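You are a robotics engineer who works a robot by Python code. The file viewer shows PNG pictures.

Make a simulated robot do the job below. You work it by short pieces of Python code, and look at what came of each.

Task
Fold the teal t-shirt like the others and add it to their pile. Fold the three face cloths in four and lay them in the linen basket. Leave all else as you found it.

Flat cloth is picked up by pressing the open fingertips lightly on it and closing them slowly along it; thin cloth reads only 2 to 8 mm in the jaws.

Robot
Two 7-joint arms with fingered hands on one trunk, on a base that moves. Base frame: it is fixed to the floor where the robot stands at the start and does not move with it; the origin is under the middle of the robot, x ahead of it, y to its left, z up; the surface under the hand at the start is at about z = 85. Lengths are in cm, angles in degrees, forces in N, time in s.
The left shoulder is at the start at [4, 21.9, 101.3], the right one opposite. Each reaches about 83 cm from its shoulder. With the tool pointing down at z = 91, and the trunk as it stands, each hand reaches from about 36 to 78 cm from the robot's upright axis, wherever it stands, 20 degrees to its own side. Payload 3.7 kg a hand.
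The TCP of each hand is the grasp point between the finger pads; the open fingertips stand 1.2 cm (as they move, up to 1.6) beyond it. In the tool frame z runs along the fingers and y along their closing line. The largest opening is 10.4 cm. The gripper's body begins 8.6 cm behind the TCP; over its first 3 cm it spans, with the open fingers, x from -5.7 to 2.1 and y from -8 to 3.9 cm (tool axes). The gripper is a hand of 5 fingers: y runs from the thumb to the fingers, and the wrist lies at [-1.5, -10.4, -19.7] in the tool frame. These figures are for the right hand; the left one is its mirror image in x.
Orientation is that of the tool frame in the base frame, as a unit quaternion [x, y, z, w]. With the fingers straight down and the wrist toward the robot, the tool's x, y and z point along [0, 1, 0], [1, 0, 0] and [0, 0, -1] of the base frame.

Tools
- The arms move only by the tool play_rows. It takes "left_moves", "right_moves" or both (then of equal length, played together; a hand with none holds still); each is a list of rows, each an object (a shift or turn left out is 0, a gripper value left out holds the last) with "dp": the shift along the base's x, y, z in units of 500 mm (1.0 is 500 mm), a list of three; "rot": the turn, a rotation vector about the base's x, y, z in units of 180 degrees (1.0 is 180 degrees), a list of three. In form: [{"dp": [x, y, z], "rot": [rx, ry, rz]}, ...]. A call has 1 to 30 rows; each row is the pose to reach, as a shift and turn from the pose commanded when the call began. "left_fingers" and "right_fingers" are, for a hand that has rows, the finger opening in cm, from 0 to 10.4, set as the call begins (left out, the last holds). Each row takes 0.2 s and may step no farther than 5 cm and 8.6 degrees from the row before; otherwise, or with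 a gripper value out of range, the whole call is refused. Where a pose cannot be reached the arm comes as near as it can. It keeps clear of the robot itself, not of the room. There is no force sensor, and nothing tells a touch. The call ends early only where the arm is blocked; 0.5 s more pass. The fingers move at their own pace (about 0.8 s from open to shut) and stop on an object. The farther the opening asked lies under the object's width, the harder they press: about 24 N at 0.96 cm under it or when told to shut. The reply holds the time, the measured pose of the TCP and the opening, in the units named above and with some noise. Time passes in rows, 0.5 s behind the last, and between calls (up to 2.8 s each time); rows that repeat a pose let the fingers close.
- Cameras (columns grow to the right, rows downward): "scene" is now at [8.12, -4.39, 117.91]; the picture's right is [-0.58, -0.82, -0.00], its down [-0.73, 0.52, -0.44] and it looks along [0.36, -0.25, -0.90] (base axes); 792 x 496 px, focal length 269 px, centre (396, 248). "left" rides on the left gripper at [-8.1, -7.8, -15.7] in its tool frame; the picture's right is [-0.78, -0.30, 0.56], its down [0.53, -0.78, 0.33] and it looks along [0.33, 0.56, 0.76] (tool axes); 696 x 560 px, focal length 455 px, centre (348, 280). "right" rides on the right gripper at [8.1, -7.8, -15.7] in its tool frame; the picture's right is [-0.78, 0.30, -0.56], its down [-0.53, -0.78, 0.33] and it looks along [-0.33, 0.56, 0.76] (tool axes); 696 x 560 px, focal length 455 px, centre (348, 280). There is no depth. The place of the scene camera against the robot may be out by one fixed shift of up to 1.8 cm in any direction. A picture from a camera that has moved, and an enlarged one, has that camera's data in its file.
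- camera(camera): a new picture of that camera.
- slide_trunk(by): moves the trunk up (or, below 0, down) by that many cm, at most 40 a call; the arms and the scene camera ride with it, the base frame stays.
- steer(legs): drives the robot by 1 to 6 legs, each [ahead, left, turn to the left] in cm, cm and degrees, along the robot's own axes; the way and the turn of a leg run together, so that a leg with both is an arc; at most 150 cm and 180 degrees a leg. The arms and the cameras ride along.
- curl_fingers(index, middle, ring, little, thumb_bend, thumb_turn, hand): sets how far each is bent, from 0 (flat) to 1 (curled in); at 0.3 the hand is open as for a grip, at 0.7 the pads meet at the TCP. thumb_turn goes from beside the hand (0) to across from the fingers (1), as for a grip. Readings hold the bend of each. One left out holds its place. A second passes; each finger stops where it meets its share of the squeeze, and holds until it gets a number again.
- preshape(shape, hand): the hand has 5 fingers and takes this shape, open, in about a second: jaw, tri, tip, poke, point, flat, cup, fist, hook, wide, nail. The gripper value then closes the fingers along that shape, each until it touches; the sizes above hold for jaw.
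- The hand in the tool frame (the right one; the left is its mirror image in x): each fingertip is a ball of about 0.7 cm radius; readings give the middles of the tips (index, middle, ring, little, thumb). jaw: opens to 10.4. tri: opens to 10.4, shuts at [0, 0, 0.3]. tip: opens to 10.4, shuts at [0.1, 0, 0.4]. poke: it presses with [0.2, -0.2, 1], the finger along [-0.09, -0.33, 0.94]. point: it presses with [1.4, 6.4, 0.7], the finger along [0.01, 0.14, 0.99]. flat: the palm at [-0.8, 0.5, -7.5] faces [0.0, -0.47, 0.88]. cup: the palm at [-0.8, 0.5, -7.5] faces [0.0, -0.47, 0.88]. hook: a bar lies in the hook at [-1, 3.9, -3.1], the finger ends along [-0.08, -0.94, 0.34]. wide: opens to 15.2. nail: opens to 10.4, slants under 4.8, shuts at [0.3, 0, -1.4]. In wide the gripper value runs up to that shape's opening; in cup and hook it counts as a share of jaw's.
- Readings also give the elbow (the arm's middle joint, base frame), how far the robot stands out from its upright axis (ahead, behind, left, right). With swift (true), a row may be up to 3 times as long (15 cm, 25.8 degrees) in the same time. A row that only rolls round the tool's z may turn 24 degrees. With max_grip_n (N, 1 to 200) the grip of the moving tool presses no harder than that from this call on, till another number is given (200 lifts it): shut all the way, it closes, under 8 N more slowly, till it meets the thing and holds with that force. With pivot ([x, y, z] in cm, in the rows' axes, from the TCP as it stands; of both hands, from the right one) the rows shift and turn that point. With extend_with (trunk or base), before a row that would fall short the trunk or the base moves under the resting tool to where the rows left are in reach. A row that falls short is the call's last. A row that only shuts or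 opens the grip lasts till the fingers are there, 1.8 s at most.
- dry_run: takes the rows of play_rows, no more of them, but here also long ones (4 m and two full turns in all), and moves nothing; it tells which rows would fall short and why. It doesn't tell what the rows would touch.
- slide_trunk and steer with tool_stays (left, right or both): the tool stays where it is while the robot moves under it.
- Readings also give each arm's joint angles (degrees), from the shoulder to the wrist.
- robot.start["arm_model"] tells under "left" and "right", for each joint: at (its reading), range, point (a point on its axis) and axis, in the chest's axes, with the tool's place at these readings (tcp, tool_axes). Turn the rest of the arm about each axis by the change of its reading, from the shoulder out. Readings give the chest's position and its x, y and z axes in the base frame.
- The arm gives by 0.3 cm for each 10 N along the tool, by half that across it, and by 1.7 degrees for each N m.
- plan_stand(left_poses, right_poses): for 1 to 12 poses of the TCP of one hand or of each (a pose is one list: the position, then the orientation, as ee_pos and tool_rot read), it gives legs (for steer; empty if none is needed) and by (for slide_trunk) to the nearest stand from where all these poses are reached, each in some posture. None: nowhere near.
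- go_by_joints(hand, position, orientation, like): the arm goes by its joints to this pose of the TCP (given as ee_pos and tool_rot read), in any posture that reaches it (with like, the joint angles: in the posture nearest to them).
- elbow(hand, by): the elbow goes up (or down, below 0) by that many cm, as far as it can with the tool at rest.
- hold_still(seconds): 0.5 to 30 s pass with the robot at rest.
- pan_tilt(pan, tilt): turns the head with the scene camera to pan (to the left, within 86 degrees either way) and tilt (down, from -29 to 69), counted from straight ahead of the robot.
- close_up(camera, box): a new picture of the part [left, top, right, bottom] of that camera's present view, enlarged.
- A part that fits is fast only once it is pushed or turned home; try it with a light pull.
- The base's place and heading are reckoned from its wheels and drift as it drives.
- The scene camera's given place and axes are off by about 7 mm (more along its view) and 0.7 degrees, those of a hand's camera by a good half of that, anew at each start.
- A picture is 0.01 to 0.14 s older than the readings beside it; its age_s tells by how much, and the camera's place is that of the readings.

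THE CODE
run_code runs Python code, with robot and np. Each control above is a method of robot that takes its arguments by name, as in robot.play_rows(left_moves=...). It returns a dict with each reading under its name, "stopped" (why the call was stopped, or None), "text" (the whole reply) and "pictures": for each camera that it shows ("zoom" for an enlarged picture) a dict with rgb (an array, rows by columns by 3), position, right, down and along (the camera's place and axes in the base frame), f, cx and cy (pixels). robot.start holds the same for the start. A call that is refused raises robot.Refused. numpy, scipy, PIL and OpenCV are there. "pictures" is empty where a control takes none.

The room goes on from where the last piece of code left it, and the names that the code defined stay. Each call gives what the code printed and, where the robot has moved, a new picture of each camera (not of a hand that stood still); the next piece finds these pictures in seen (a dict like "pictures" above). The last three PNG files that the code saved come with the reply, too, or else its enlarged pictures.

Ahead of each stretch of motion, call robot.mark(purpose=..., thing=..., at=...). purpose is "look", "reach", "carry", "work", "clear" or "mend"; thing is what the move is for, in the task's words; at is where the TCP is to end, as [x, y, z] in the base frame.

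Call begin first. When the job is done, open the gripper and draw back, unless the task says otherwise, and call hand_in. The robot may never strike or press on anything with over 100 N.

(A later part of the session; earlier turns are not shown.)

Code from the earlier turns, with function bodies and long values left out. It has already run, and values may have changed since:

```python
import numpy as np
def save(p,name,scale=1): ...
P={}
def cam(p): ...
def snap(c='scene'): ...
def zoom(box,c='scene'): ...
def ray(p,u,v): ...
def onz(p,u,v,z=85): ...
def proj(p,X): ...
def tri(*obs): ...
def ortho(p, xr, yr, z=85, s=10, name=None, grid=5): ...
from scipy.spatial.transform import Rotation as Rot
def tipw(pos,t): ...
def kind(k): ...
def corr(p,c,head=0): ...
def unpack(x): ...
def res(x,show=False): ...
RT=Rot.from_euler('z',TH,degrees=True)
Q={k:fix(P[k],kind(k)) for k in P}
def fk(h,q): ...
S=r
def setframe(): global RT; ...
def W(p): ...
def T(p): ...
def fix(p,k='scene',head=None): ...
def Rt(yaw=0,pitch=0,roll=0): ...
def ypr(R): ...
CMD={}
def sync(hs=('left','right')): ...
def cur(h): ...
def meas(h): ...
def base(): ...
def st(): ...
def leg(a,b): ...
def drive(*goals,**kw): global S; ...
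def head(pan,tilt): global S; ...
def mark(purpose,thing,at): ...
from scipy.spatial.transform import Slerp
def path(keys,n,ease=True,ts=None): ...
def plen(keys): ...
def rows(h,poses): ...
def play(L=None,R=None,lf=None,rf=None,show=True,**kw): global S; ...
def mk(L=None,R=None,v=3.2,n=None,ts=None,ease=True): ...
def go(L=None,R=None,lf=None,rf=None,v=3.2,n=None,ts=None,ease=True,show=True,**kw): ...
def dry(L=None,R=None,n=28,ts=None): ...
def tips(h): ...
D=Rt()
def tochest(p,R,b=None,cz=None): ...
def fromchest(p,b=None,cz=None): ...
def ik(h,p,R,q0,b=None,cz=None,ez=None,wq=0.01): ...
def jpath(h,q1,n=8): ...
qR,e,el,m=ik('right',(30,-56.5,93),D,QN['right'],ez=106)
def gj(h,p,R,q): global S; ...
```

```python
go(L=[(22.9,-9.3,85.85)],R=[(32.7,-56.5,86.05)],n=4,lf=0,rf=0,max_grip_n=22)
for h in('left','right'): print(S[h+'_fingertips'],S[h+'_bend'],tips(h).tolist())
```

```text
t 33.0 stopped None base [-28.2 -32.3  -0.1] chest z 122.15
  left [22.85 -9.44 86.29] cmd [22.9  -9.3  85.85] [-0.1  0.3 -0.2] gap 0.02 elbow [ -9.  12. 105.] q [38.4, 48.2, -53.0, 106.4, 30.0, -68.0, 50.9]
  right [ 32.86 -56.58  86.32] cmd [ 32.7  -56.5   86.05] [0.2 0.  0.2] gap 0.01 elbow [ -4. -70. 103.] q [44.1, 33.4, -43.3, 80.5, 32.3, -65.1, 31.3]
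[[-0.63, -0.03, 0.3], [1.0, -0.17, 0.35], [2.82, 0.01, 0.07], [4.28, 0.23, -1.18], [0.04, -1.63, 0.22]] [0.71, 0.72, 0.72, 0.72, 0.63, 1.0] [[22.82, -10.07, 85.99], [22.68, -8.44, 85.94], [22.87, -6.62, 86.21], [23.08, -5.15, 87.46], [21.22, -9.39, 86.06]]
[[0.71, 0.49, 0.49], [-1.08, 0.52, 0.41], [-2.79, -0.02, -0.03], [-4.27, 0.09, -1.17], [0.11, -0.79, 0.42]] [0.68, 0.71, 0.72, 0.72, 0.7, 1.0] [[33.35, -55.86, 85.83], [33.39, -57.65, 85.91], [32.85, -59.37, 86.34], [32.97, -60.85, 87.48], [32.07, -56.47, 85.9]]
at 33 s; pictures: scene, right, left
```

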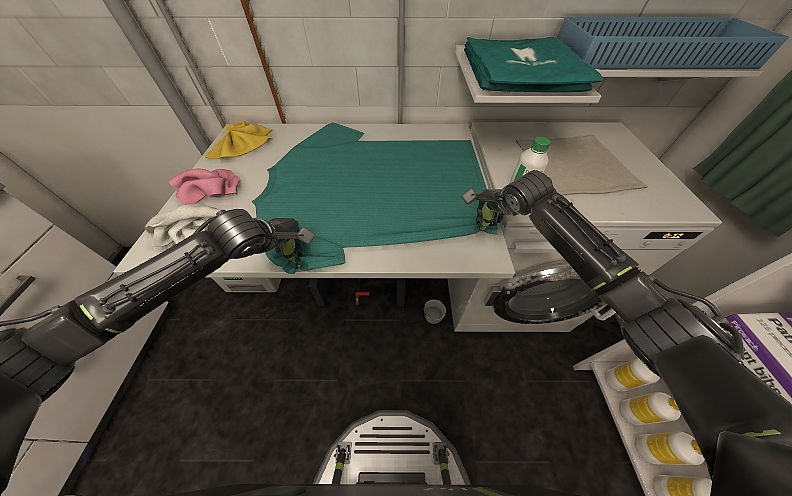

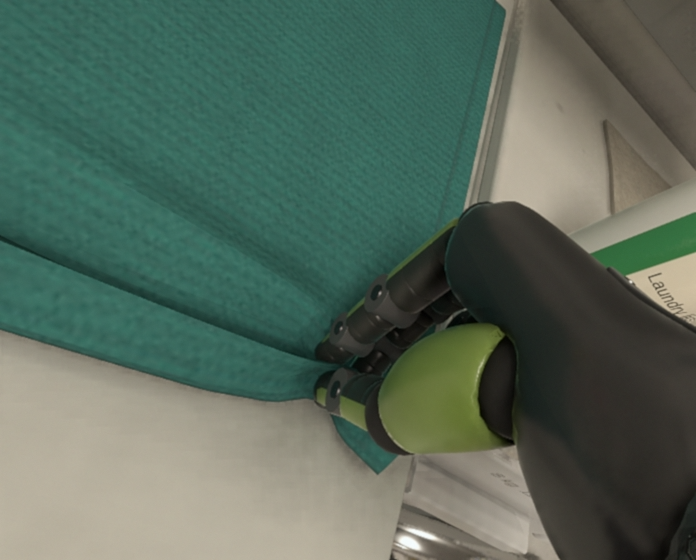

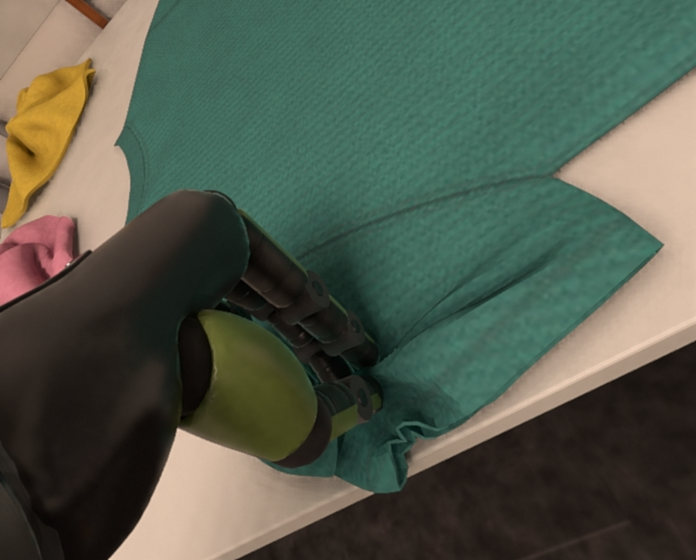

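```python
def top(xr=(10,95),yr=(-68,38),z=85.2,s=13,name='o1.png',key='a',zm=True):
    # zoomed scene picture of that part of the table, as a top view
    p=snap();q=fix(p)
    if zm:
        c=np.array([proj(q,[x,y,z]) for x in xr for y in yr]);lo=np.maximum(c.min(0)-2,0);hi=np.minimum(c.max(0)+2,[792,496])
        p=zoom([int(lo[0]),int(lo[1]),int(hi[0]),int(hi[1])]);q=fix(p)
    P[key]=p;Q[key]=q
    ortho(q,xr,yr,z=z,s=s,name=name);return q
mark('work','teal t-shirt, draw it nearer',[18.3,-56.5,87.3])
go(L=[(21.5,-9.3,87.0),(9.2,-9.1,87.2)],R=[(31.3,-56.5,87.2),(18.4,-56.6,87.4)],v=1.6)
top(xr=(0,90))
```

```text
t 35.6 stopped None base [-28.2 -32.3  -0.1] chest z 122.09
  left [ 9.23 -9.19 87.45] cmd [ 9.2 -9.1 87.2] [-0.1 -0.1  0.1] gap 0.02 elbow [-17.  17. 109.] q [24.5, 63.9, -52.8, 134.9, 21.9, -73.4, 66.9]
  right [ 18.42 -56.63  87.49] cmd [ 18.4 -56.6  87.4] [ 0.2 -0.2  0.1] gap 0.01 elbow [-13. -78. 104.] q [26.2, 50.5, -40.0, 116.5, 28.9, -73.3, 47.7]
at 37 s; pictures: scene, right, left, o1.png
```

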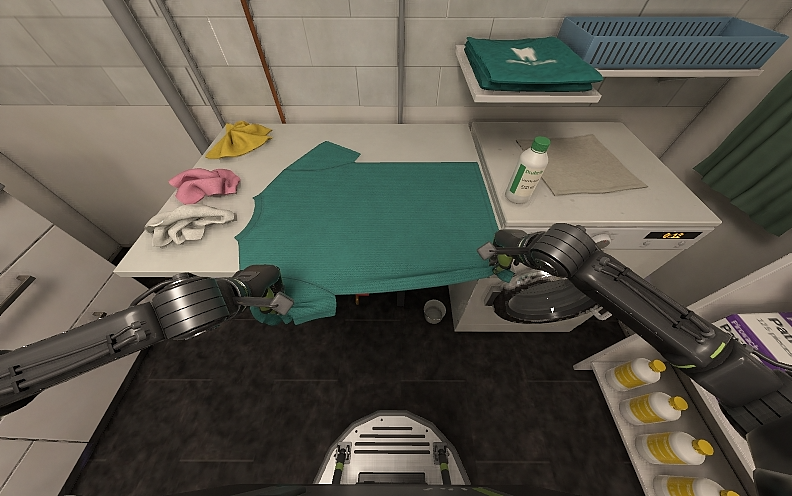

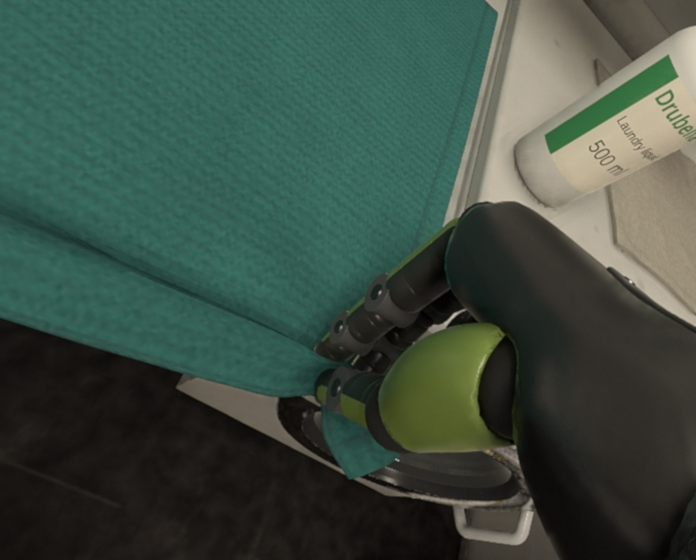

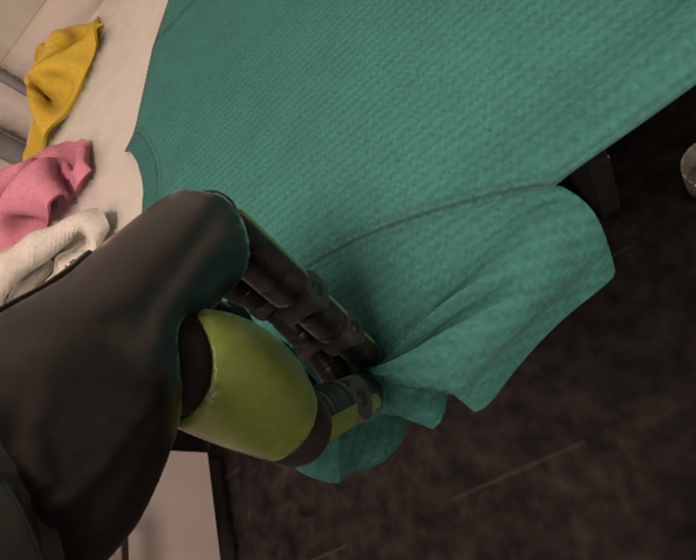

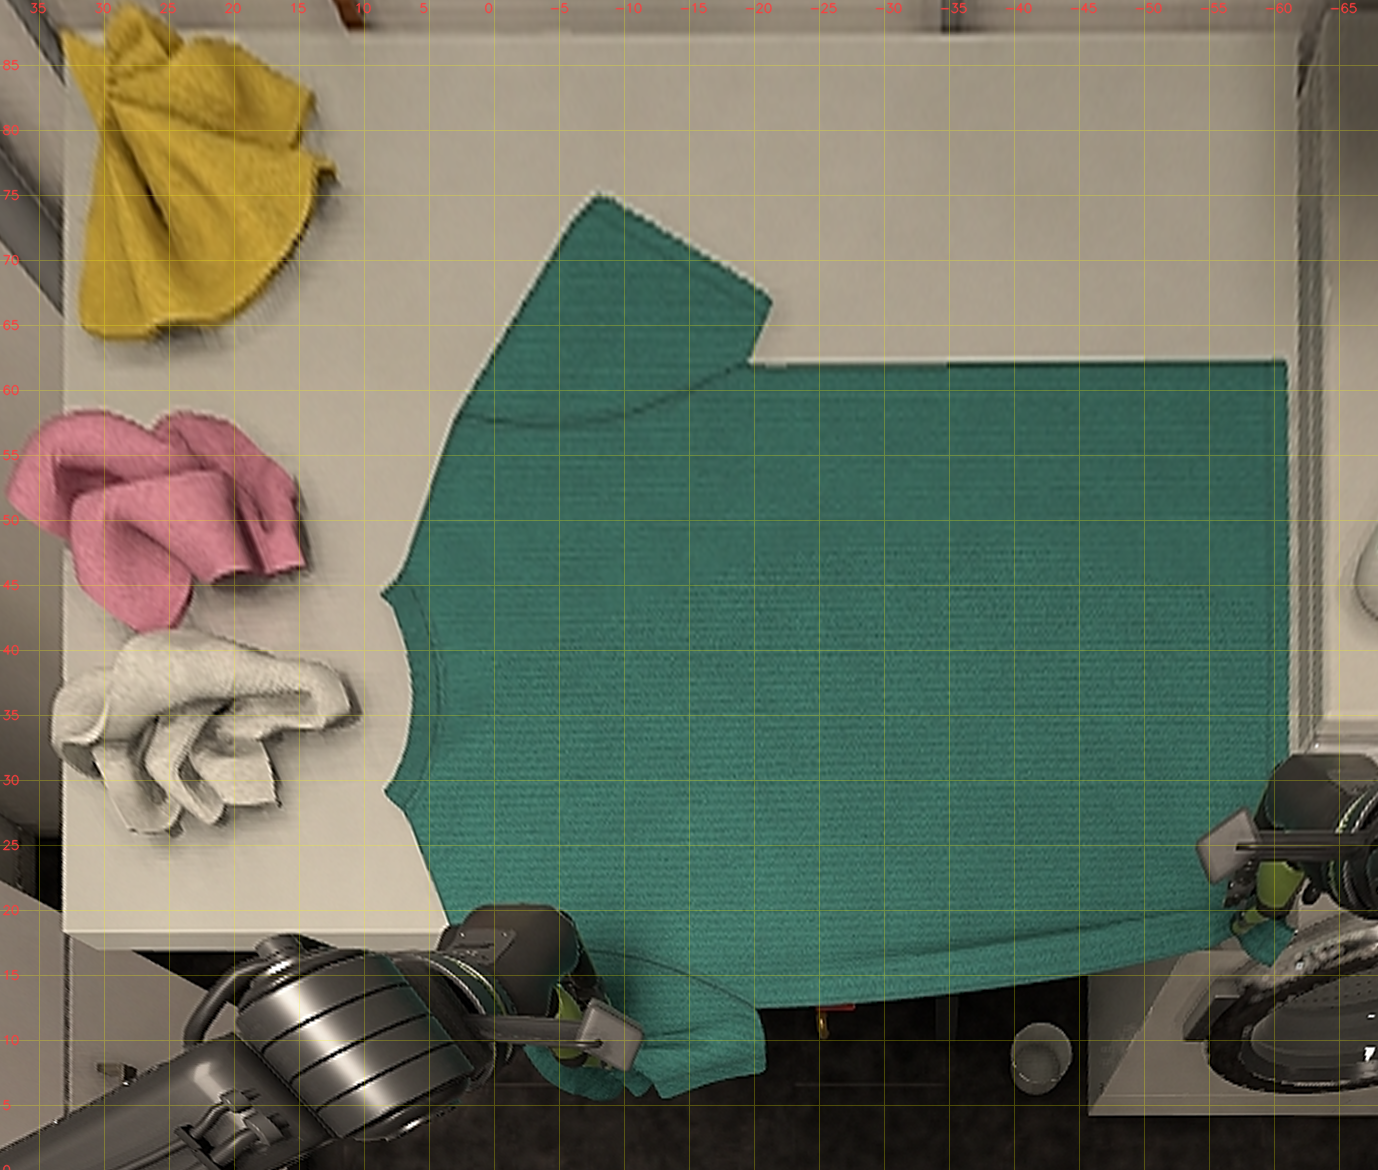

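```python
def arc(p0,p1,h,a0=0,a1=180,n=20,R0=None,R1=None):
    p0=np.array(p0,float);p1=np.array(p1,float);out=[]
    R0=D if R0 is None else R0;R1=R0 if R1 is None else R1;sl=Slerp([0,1],Rot.concatenate([R0,R1]))
    for a in np.radians(np.linspace(a0,a1,n+1)[1:]):
        s=(1-np.cos(a))/2;out.append((p0+(p1-p0)*s+[0,0,h*np.sin(a)],sl(float(np.clip(a/np.pi,0,1)))))
    return out
mark('work','teal t-shirt, fold the near side in',[28.4,-56.6,87.6])
play(arc((9.2,-9.1,87.2),(36.9,-9.0,87.4),11.3,0,140,15),arc((18.4,-56.6,87.4),(28.4,-56.6,87.6),3.6,0,140,15))
top(xr=(0,90))
```

```text
t 40.7 stopped None base [-28.2 -32.3  -0.1] chest z 122.09
  left [33.52 -9.06 95.04] cmd [33.66 -9.01 94.64] [-0.1  0.2 -0. ] gap 0.02 elbow [ -2.   8. 109.] q [56.3, 37.2, -49.8, 85.4, 40.2, -73.2, 35.4]
  right [ 27.23 -56.66  89.75] cmd [ 27.23 -56.6   89.89] [ 0.2 -0.2  0.1] gap 0.01 elbow [ -7. -74. 104.] q [40.1, 41.8, -42.0, 98.8, 33.8, -73.3, 38.3]
at 42 s; pictures: scene, right, left, o1.png
```

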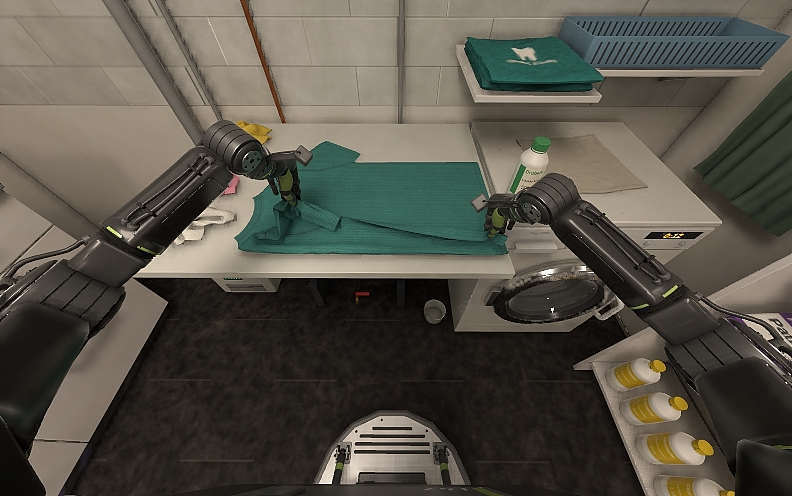

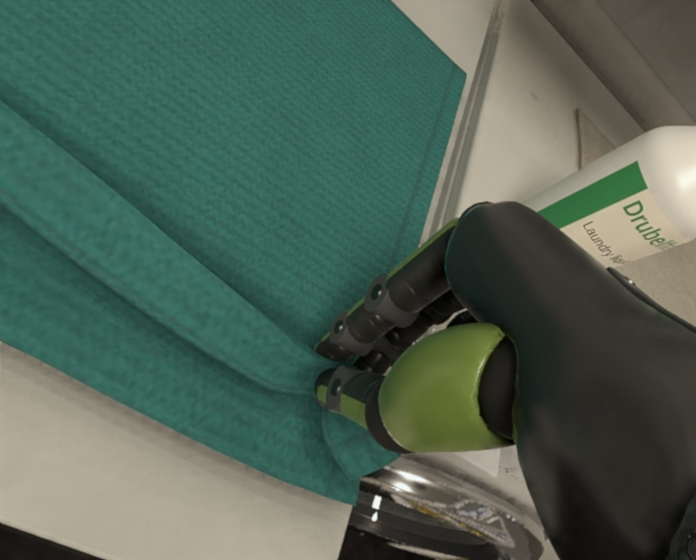

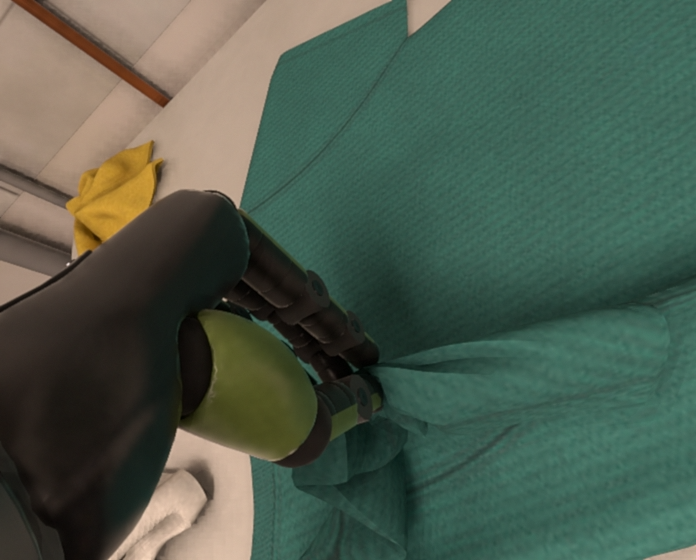

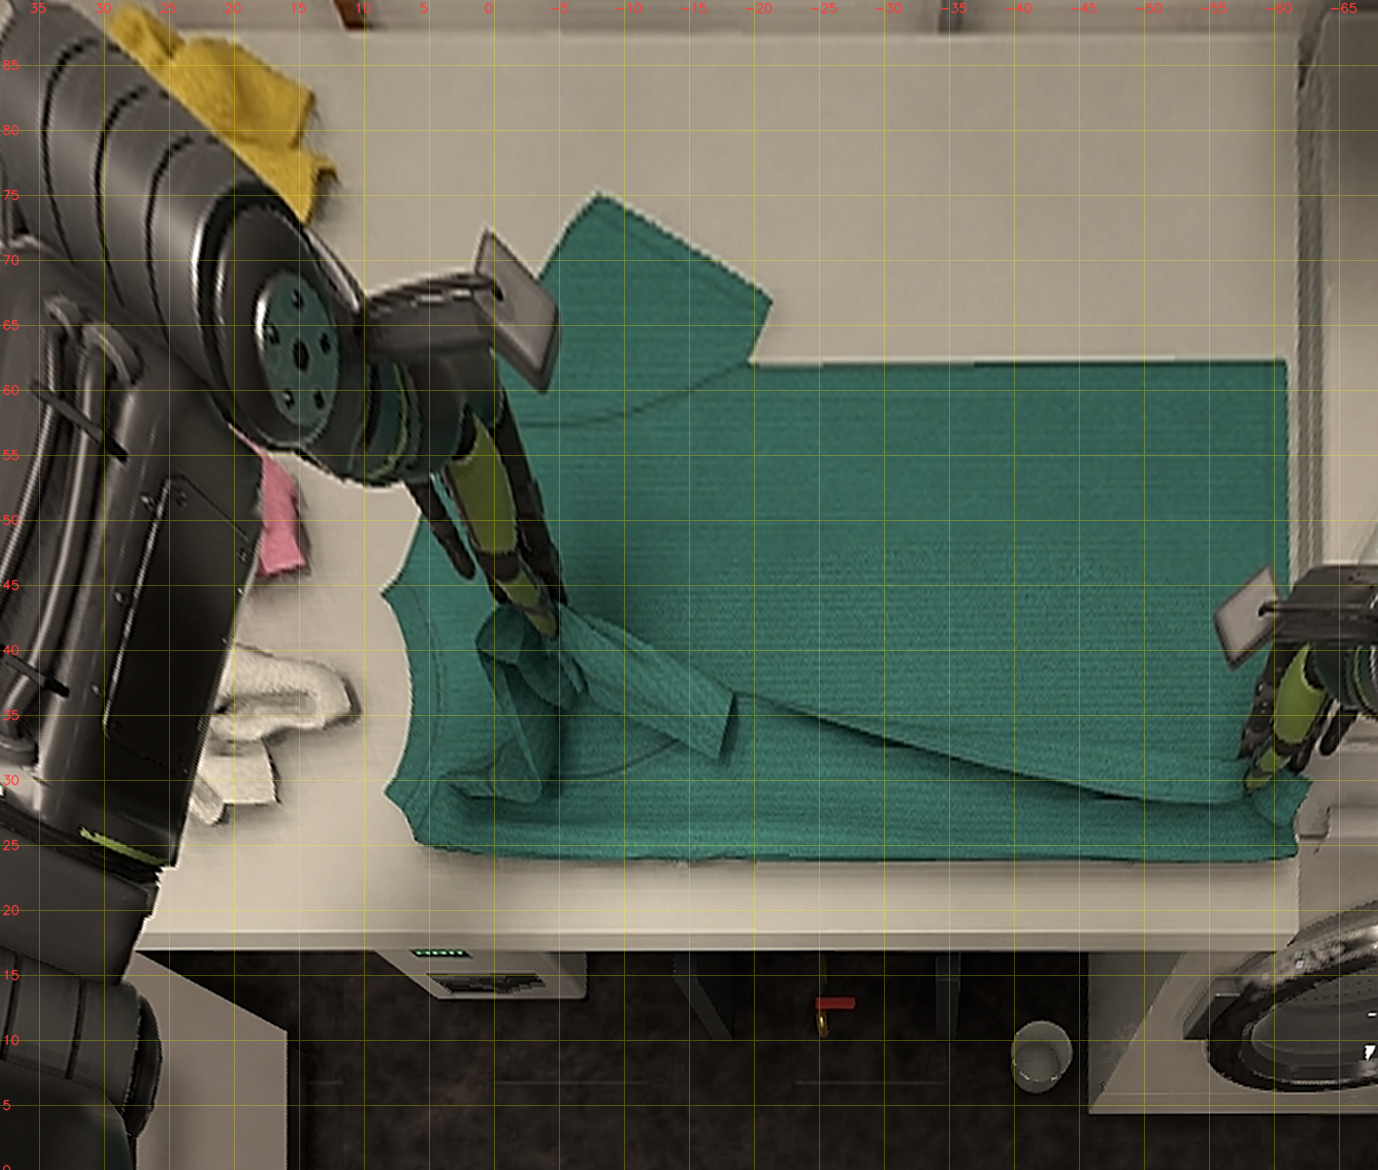

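```python
go(L=[(35.6,-9,91.5),(36.4,-9,88.0)],R=[(27.9,-56.6,88.8),(28.2,-56.6,87.4)],n=5)
mark('clear','teal t-shirt',[30,-56.6,87.4])
go(L=[(37.4,-9,88.0)],R=[(29.2,-56.6,87.3)],n=3,lf=4.5,rf=4.0)
top(xr=(10,80))
```

```text
t 46.4 stopped None base [-28.2 -32.3  -0.1] chest z 122.15
  left [36.33 -9.1  88.33] cmd [36.4 -9.  88. ] [-0.1  0.2 -0.1] gap 0.02 elbow [ -1.   5. 107.] q [54.3, 32.0, -52.8, 72.0, 37.6, -62.0, 32.7]
  right [ 28.26 -56.69  87.6 ] cmd [ 28.2 -56.6  87.4] [ 0.2 -0.2  0.1] gap 0.01 elbow [ -7. -74. 104.] q [39.1, 40.0, -42.9, 94.5, 32.2, -69.5, 37.3]
t 47.4 stopped None base [-28.2 -32.3  -0.1] chest z 122.15
  left [37.36 -9.1  88.17] cmd [37.4 -9.  88. ] [-0.1  0.2 -0.1] gap 4.4 elbow [ -1.   4. 107.] q [55.3, 30.5, -52.8, 68.4, 38.0, -60.8, 31.0]
  right [ 29.15 -56.68  87.49] cmd [ 29.2 -56.6  87.3] [ 0.2 -0.2  0.1] gap 3.96 elbow [ -7. -73. 104.] q [40.4, 38.8, -43.0, 91.8, 32.4, -68.9, 36.0]
at 48 s; pictures: scene, right, left, o1.png
```

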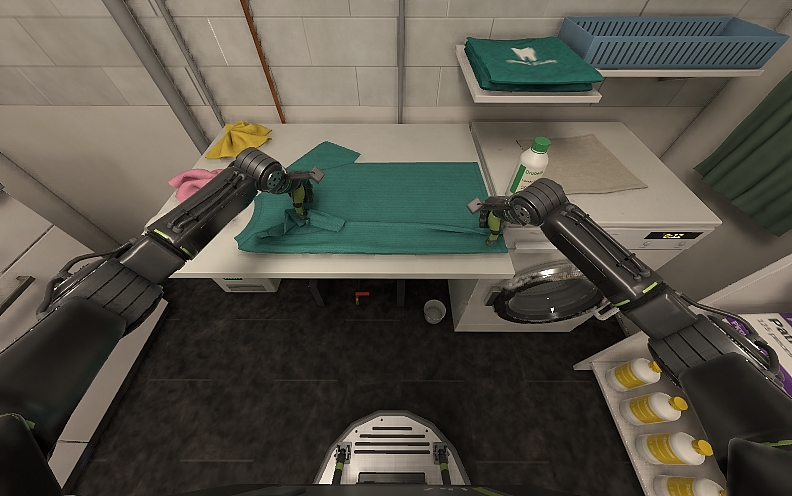

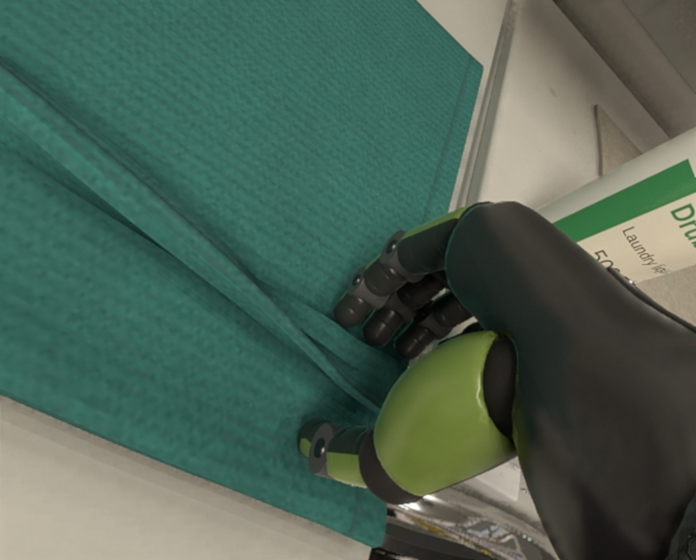

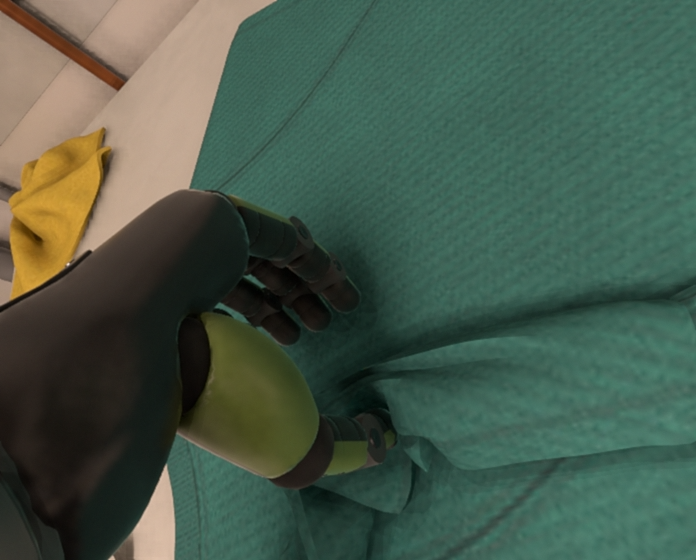

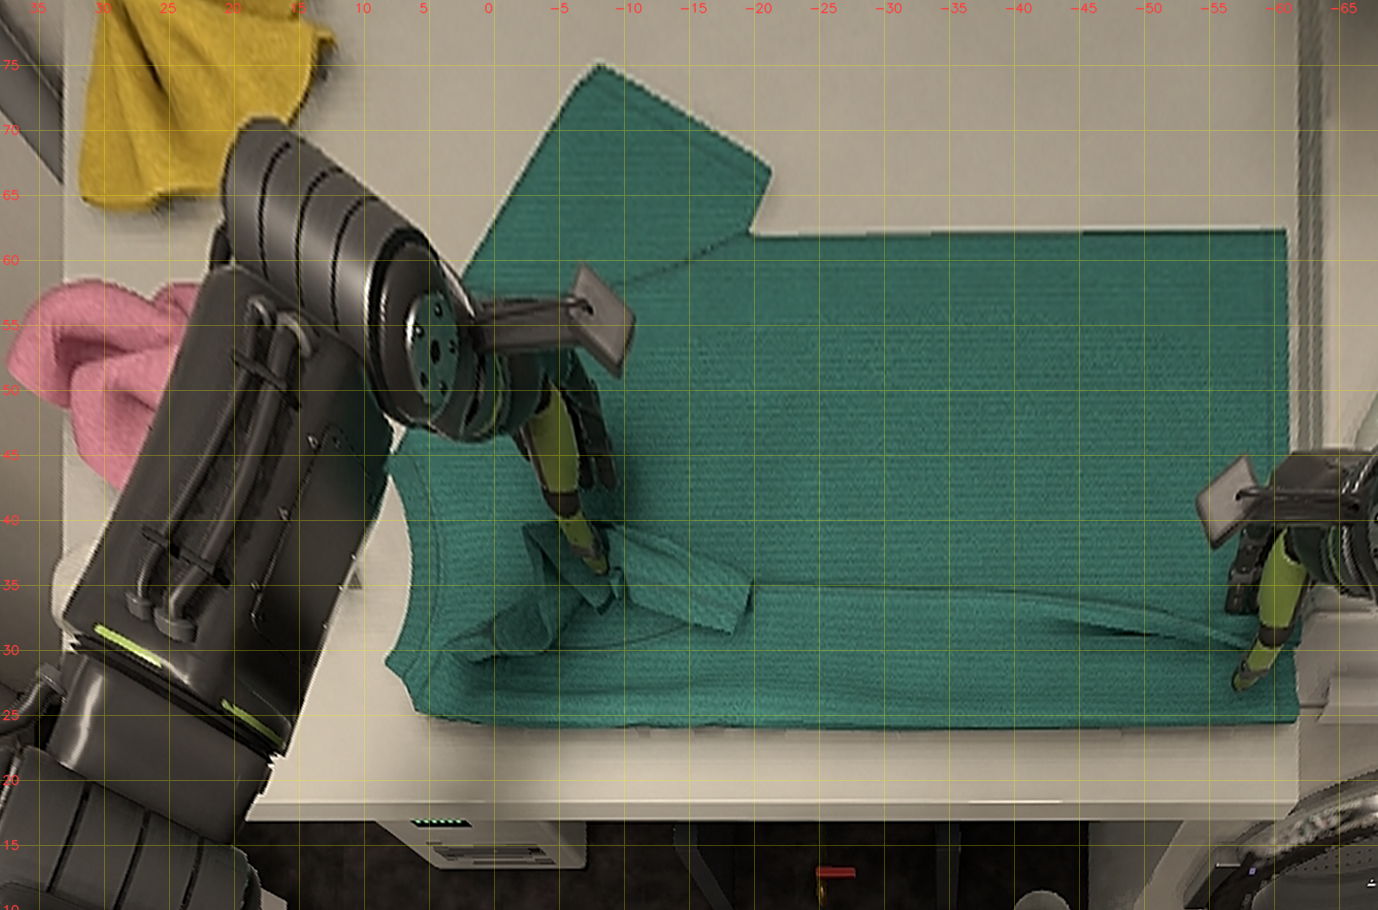

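```python
save(zoom([235,175,365,258]),'z1.png',2)
save(zoom([200,300,696,560],'left'),'z2.png',2)
save(zoom([440,195,540,262]),'z3.png',1.5)
```

```text
at 48 s; pictures: z1.png, z2.png, z3.png
```

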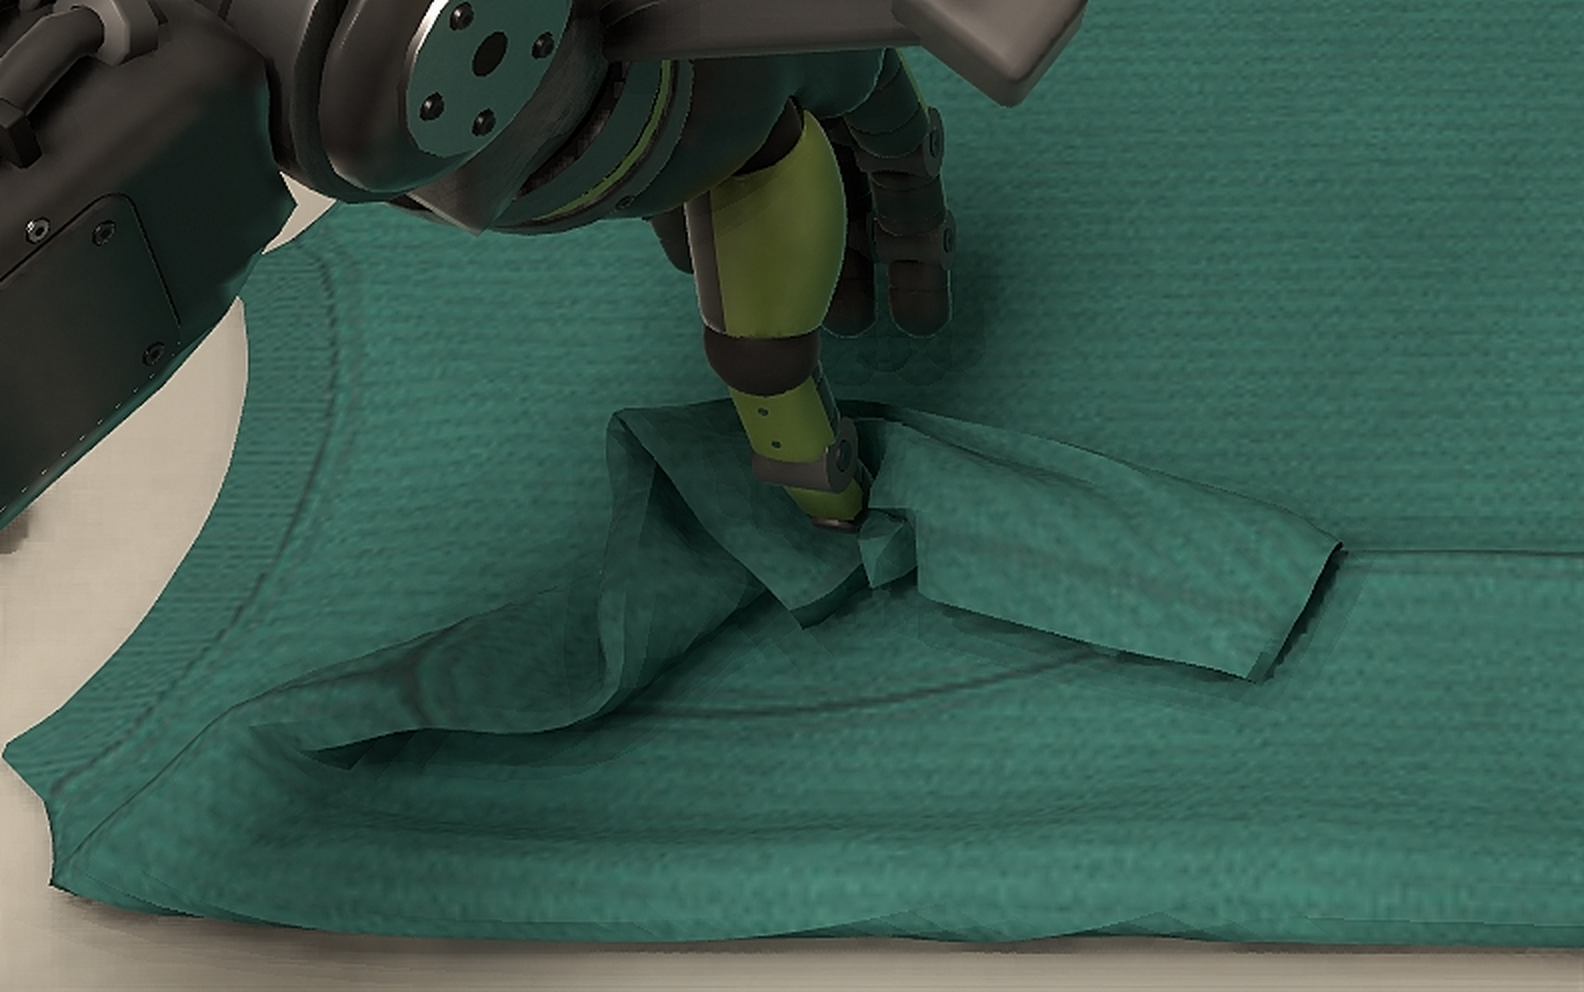

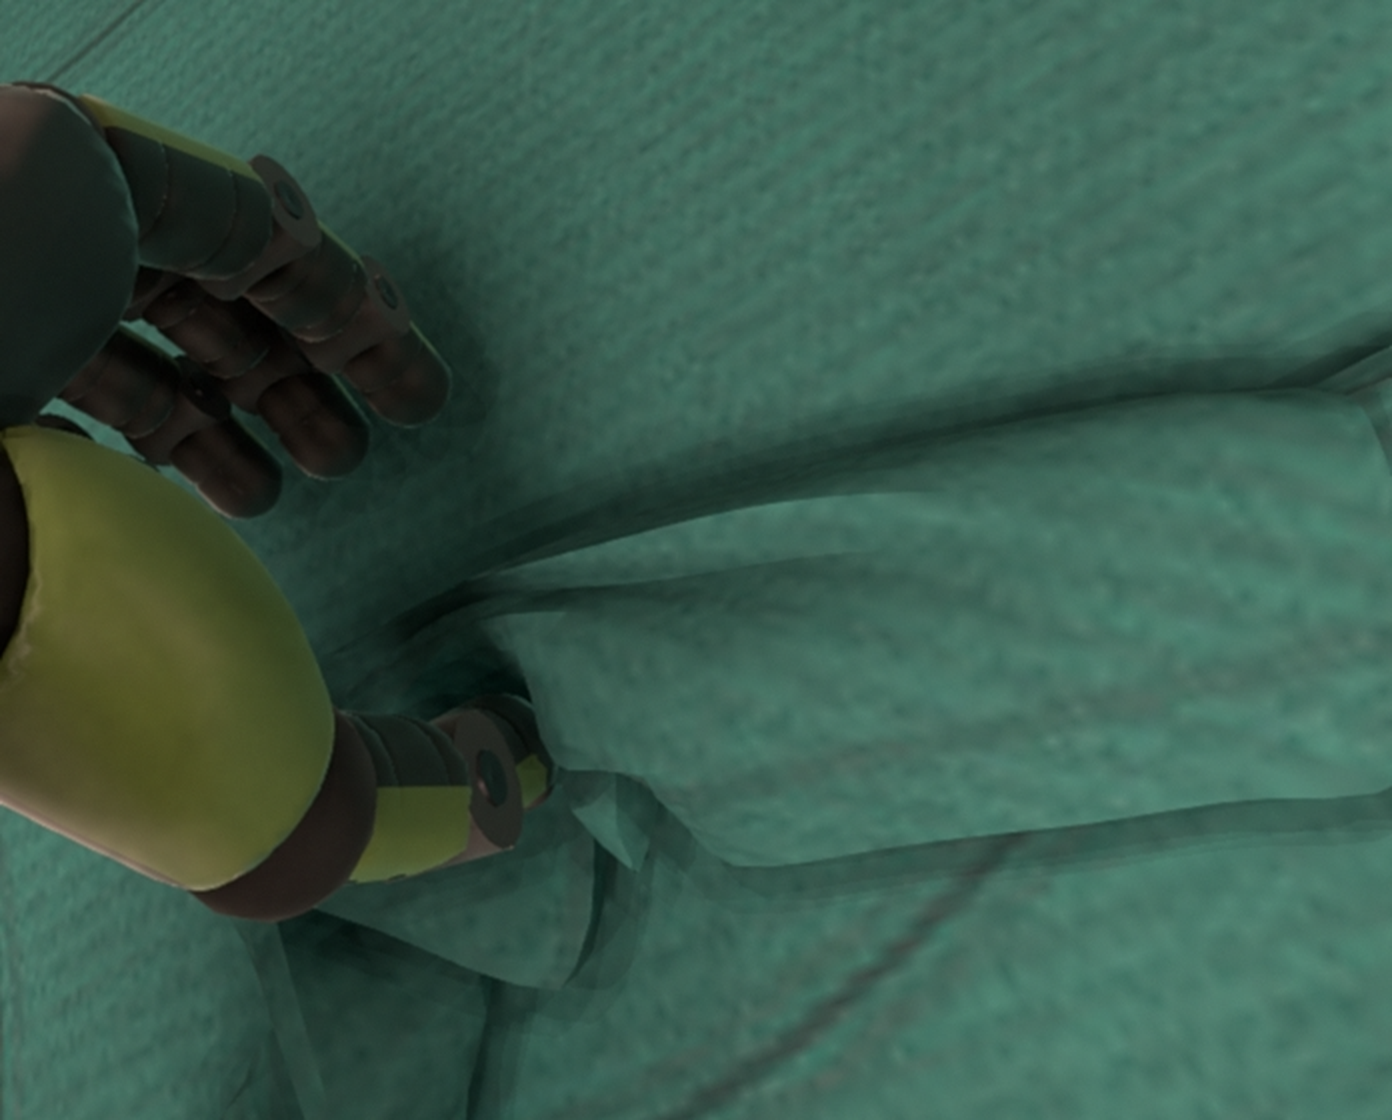

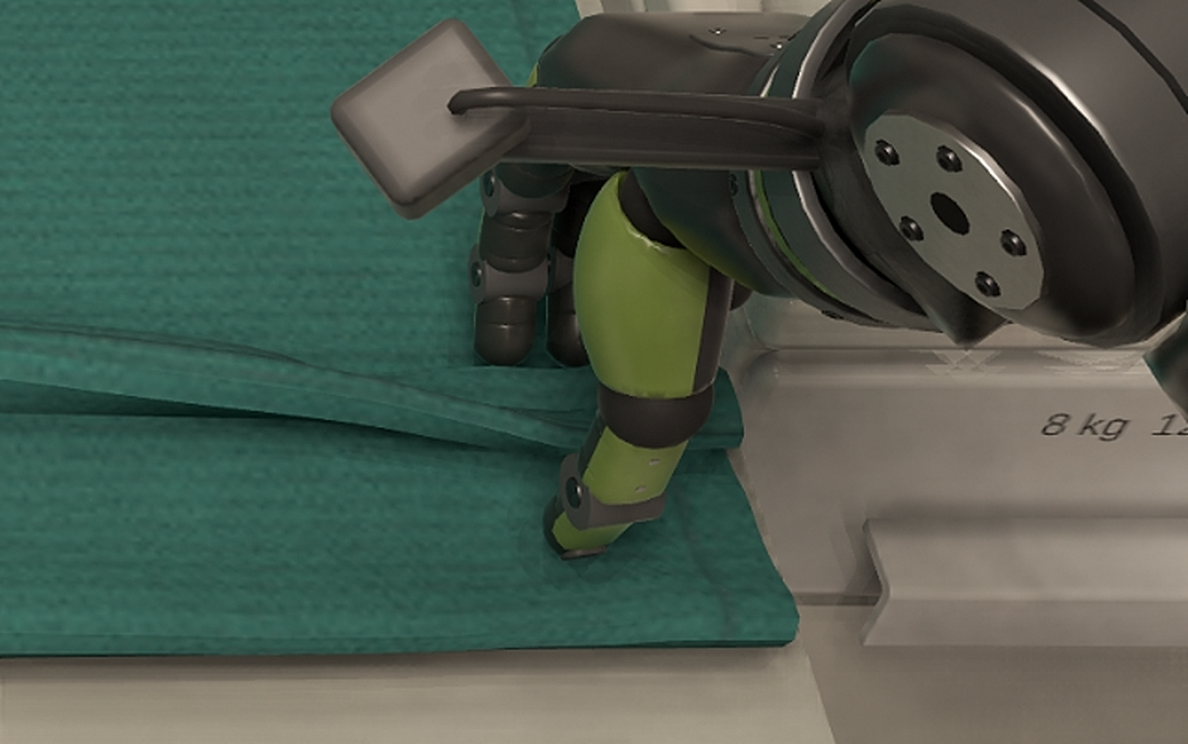

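```python
mark('work','teal t-shirt, smooth the near flap',[38,-56.6,87])
go(L=[(36.5,-9.2,90.5),(33,-10,90),(32,-10.3,87.6)],R=[(30.5,-56.8,86.9),(37.5,-56.8,86.9),(40,-56.5,90)],n=10)
top(xr=(10,80))
save(zoom([235,175,365,258]),'z1.png',2)
```

```text
t 50.2 stopped None base [-28.2 -32.3  -0.1] chest z 122.15
  left [ 31.91 -10.47  87.81] cmd [ 32.  -10.3  87.6] [ 0.   0.3 -0. ] gap 4.53 elbow [ -4.   7. 106.] q [48.6, 36.4, -52.1, 85.6, 33.9, -66.3, 39.8]
  right [ 40.03 -56.56  90.22] cmd [ 40.  -56.5  90. ] [ 0.2 -0.2  0.1] gap 3.92 elbow [  1. -66. 107.] q [57.0, 25.0, -43.6, 59.7, 36.1, -63.1, 21.4]
at 50 s; pictures: scene, right, left, o1.png, z1.png
```

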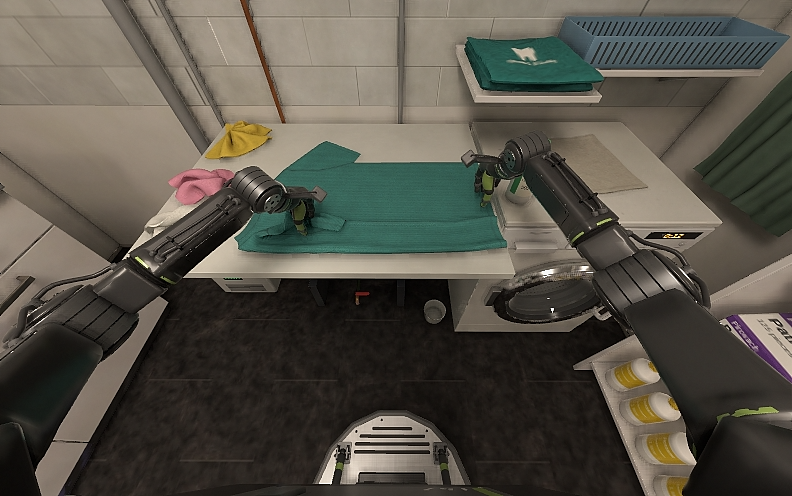

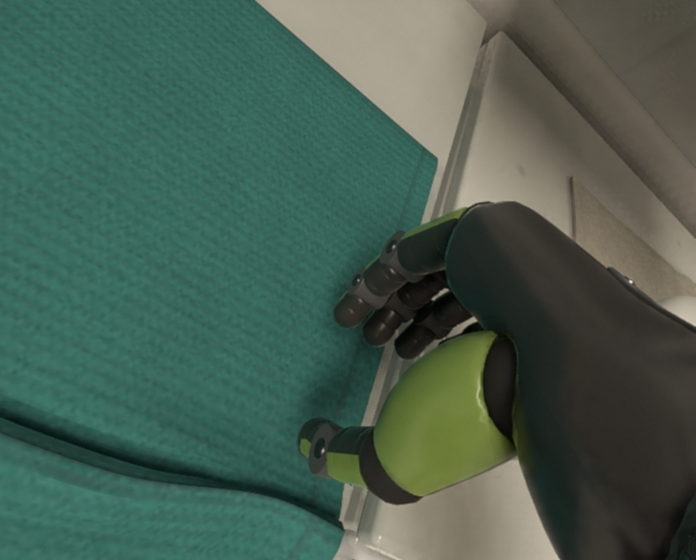

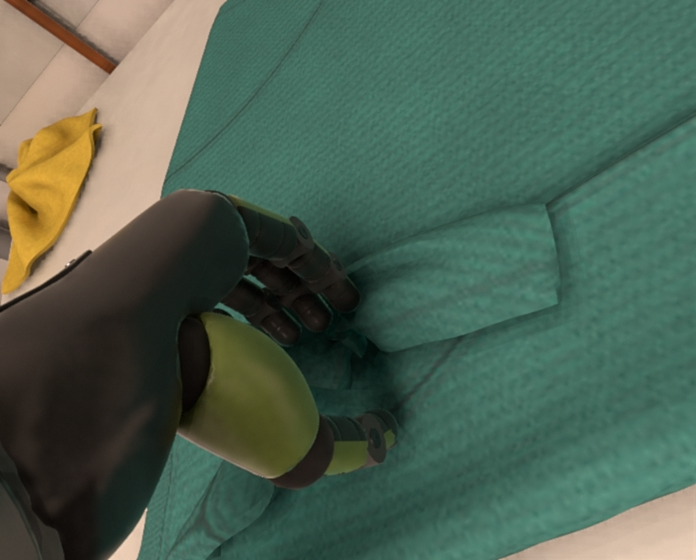

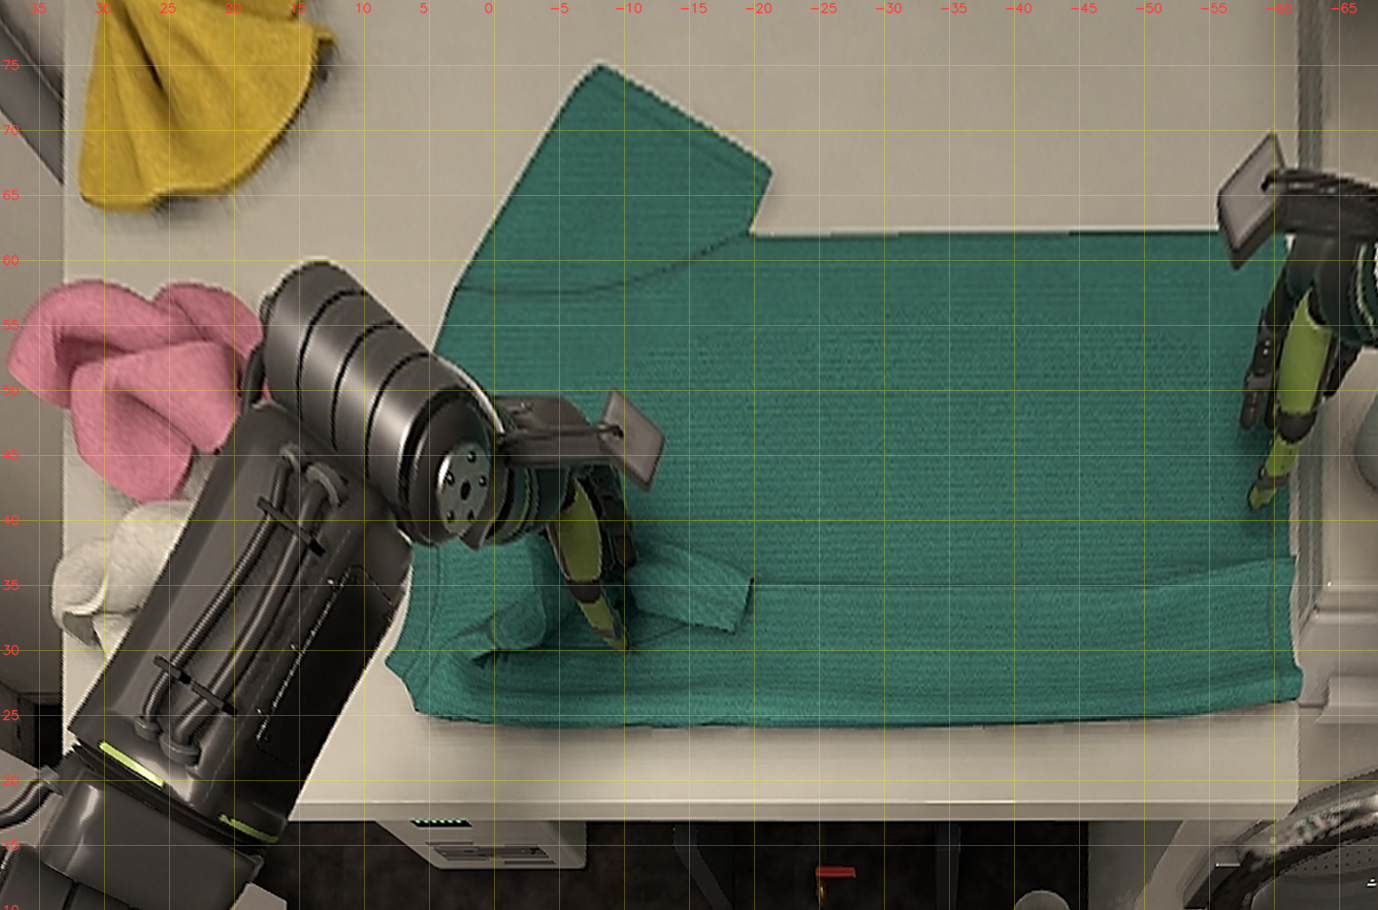

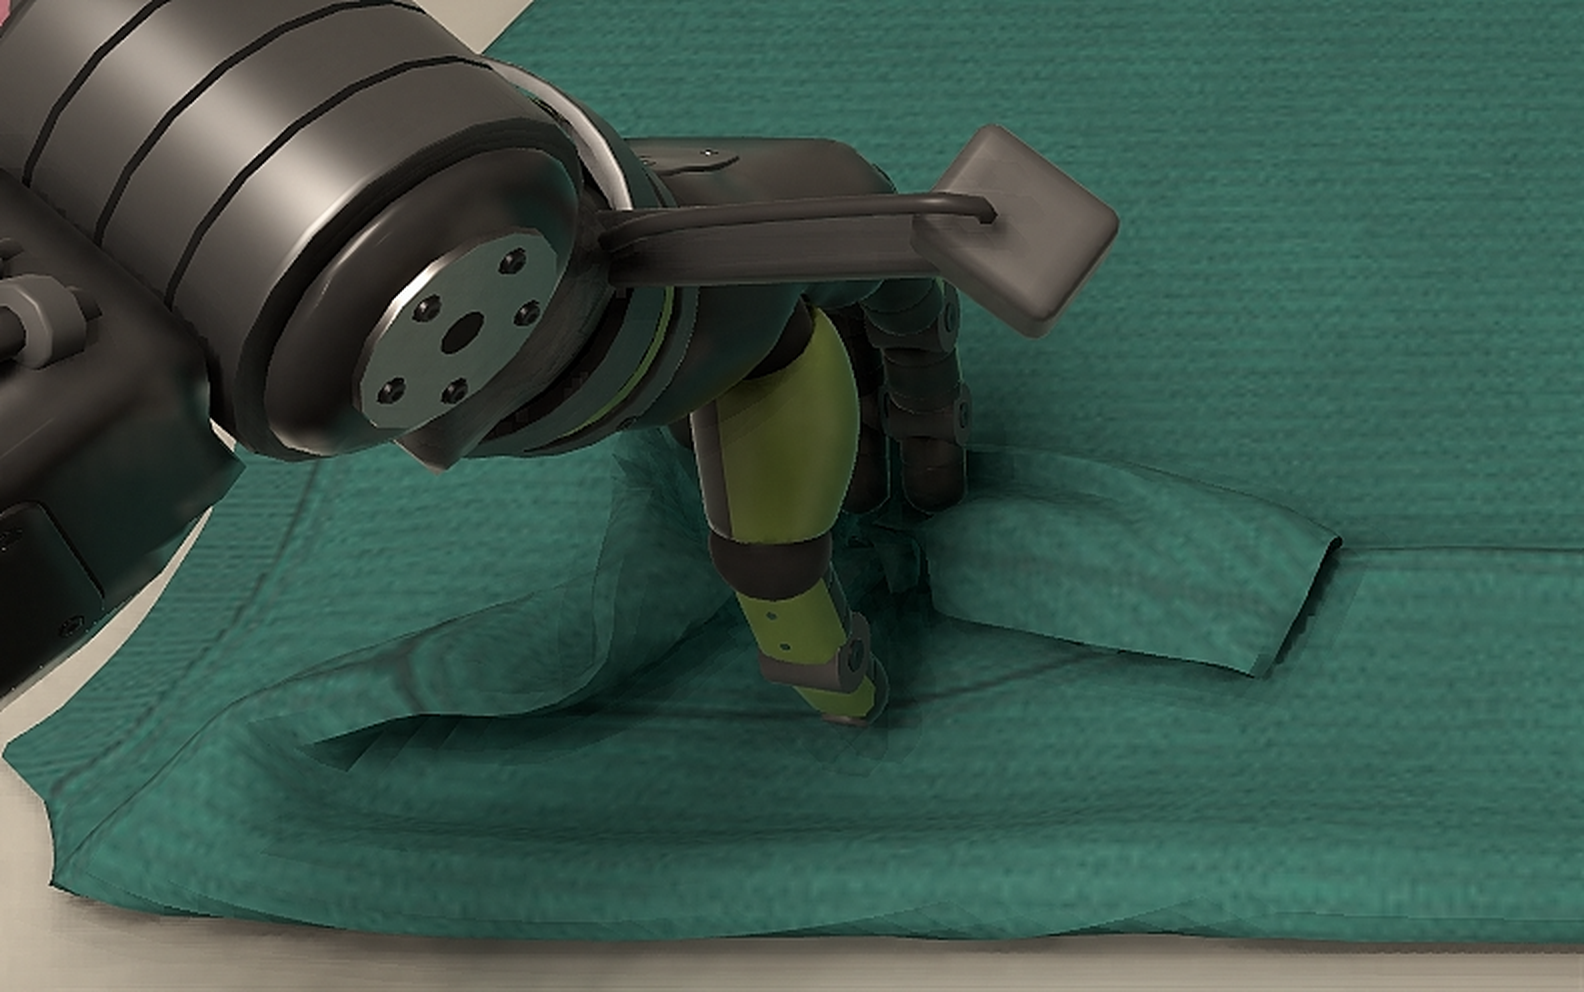

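```python
qs=fix(zoom([235,175,365,258]));pl=zoom([250,180,600,460],'left');ql=fix(pl,'left');save(pl,'z2.png',2)
q0=fix(snap('left'),'left')
print(tri((qs,1258/2,678/2),(q0,557,305)),tri((qs,935/2,612/2),(q0,388,352)),tri((qs,1340/2,540/2),(q0,547,205)))
print('seam',tri((qs,1092/2,655/2),(q0,458,340)))
print(tips('left'))
```

```text
(array([ 30.7, -18.6,  85.7]), [0.14, 0.14]) (array([ 32.5, -11.4,  86. ]), [0.04, 0.04]) (array([ 34. , -20.3,  86.8]), [0.01, 0.01])
seam (array([ 31.5, -14.7,  85.7]), [0.24, 0.24])
[[ 34.85 -11.13  87.42]
 [ 34.9   -9.37  87.47]
 [ 34.86  -7.64  87.92]
 [ 35.12  -6.16  89.05]
 [ 28.83 -10.41  87.52]]
at 50 s; pictures: z2.png
```

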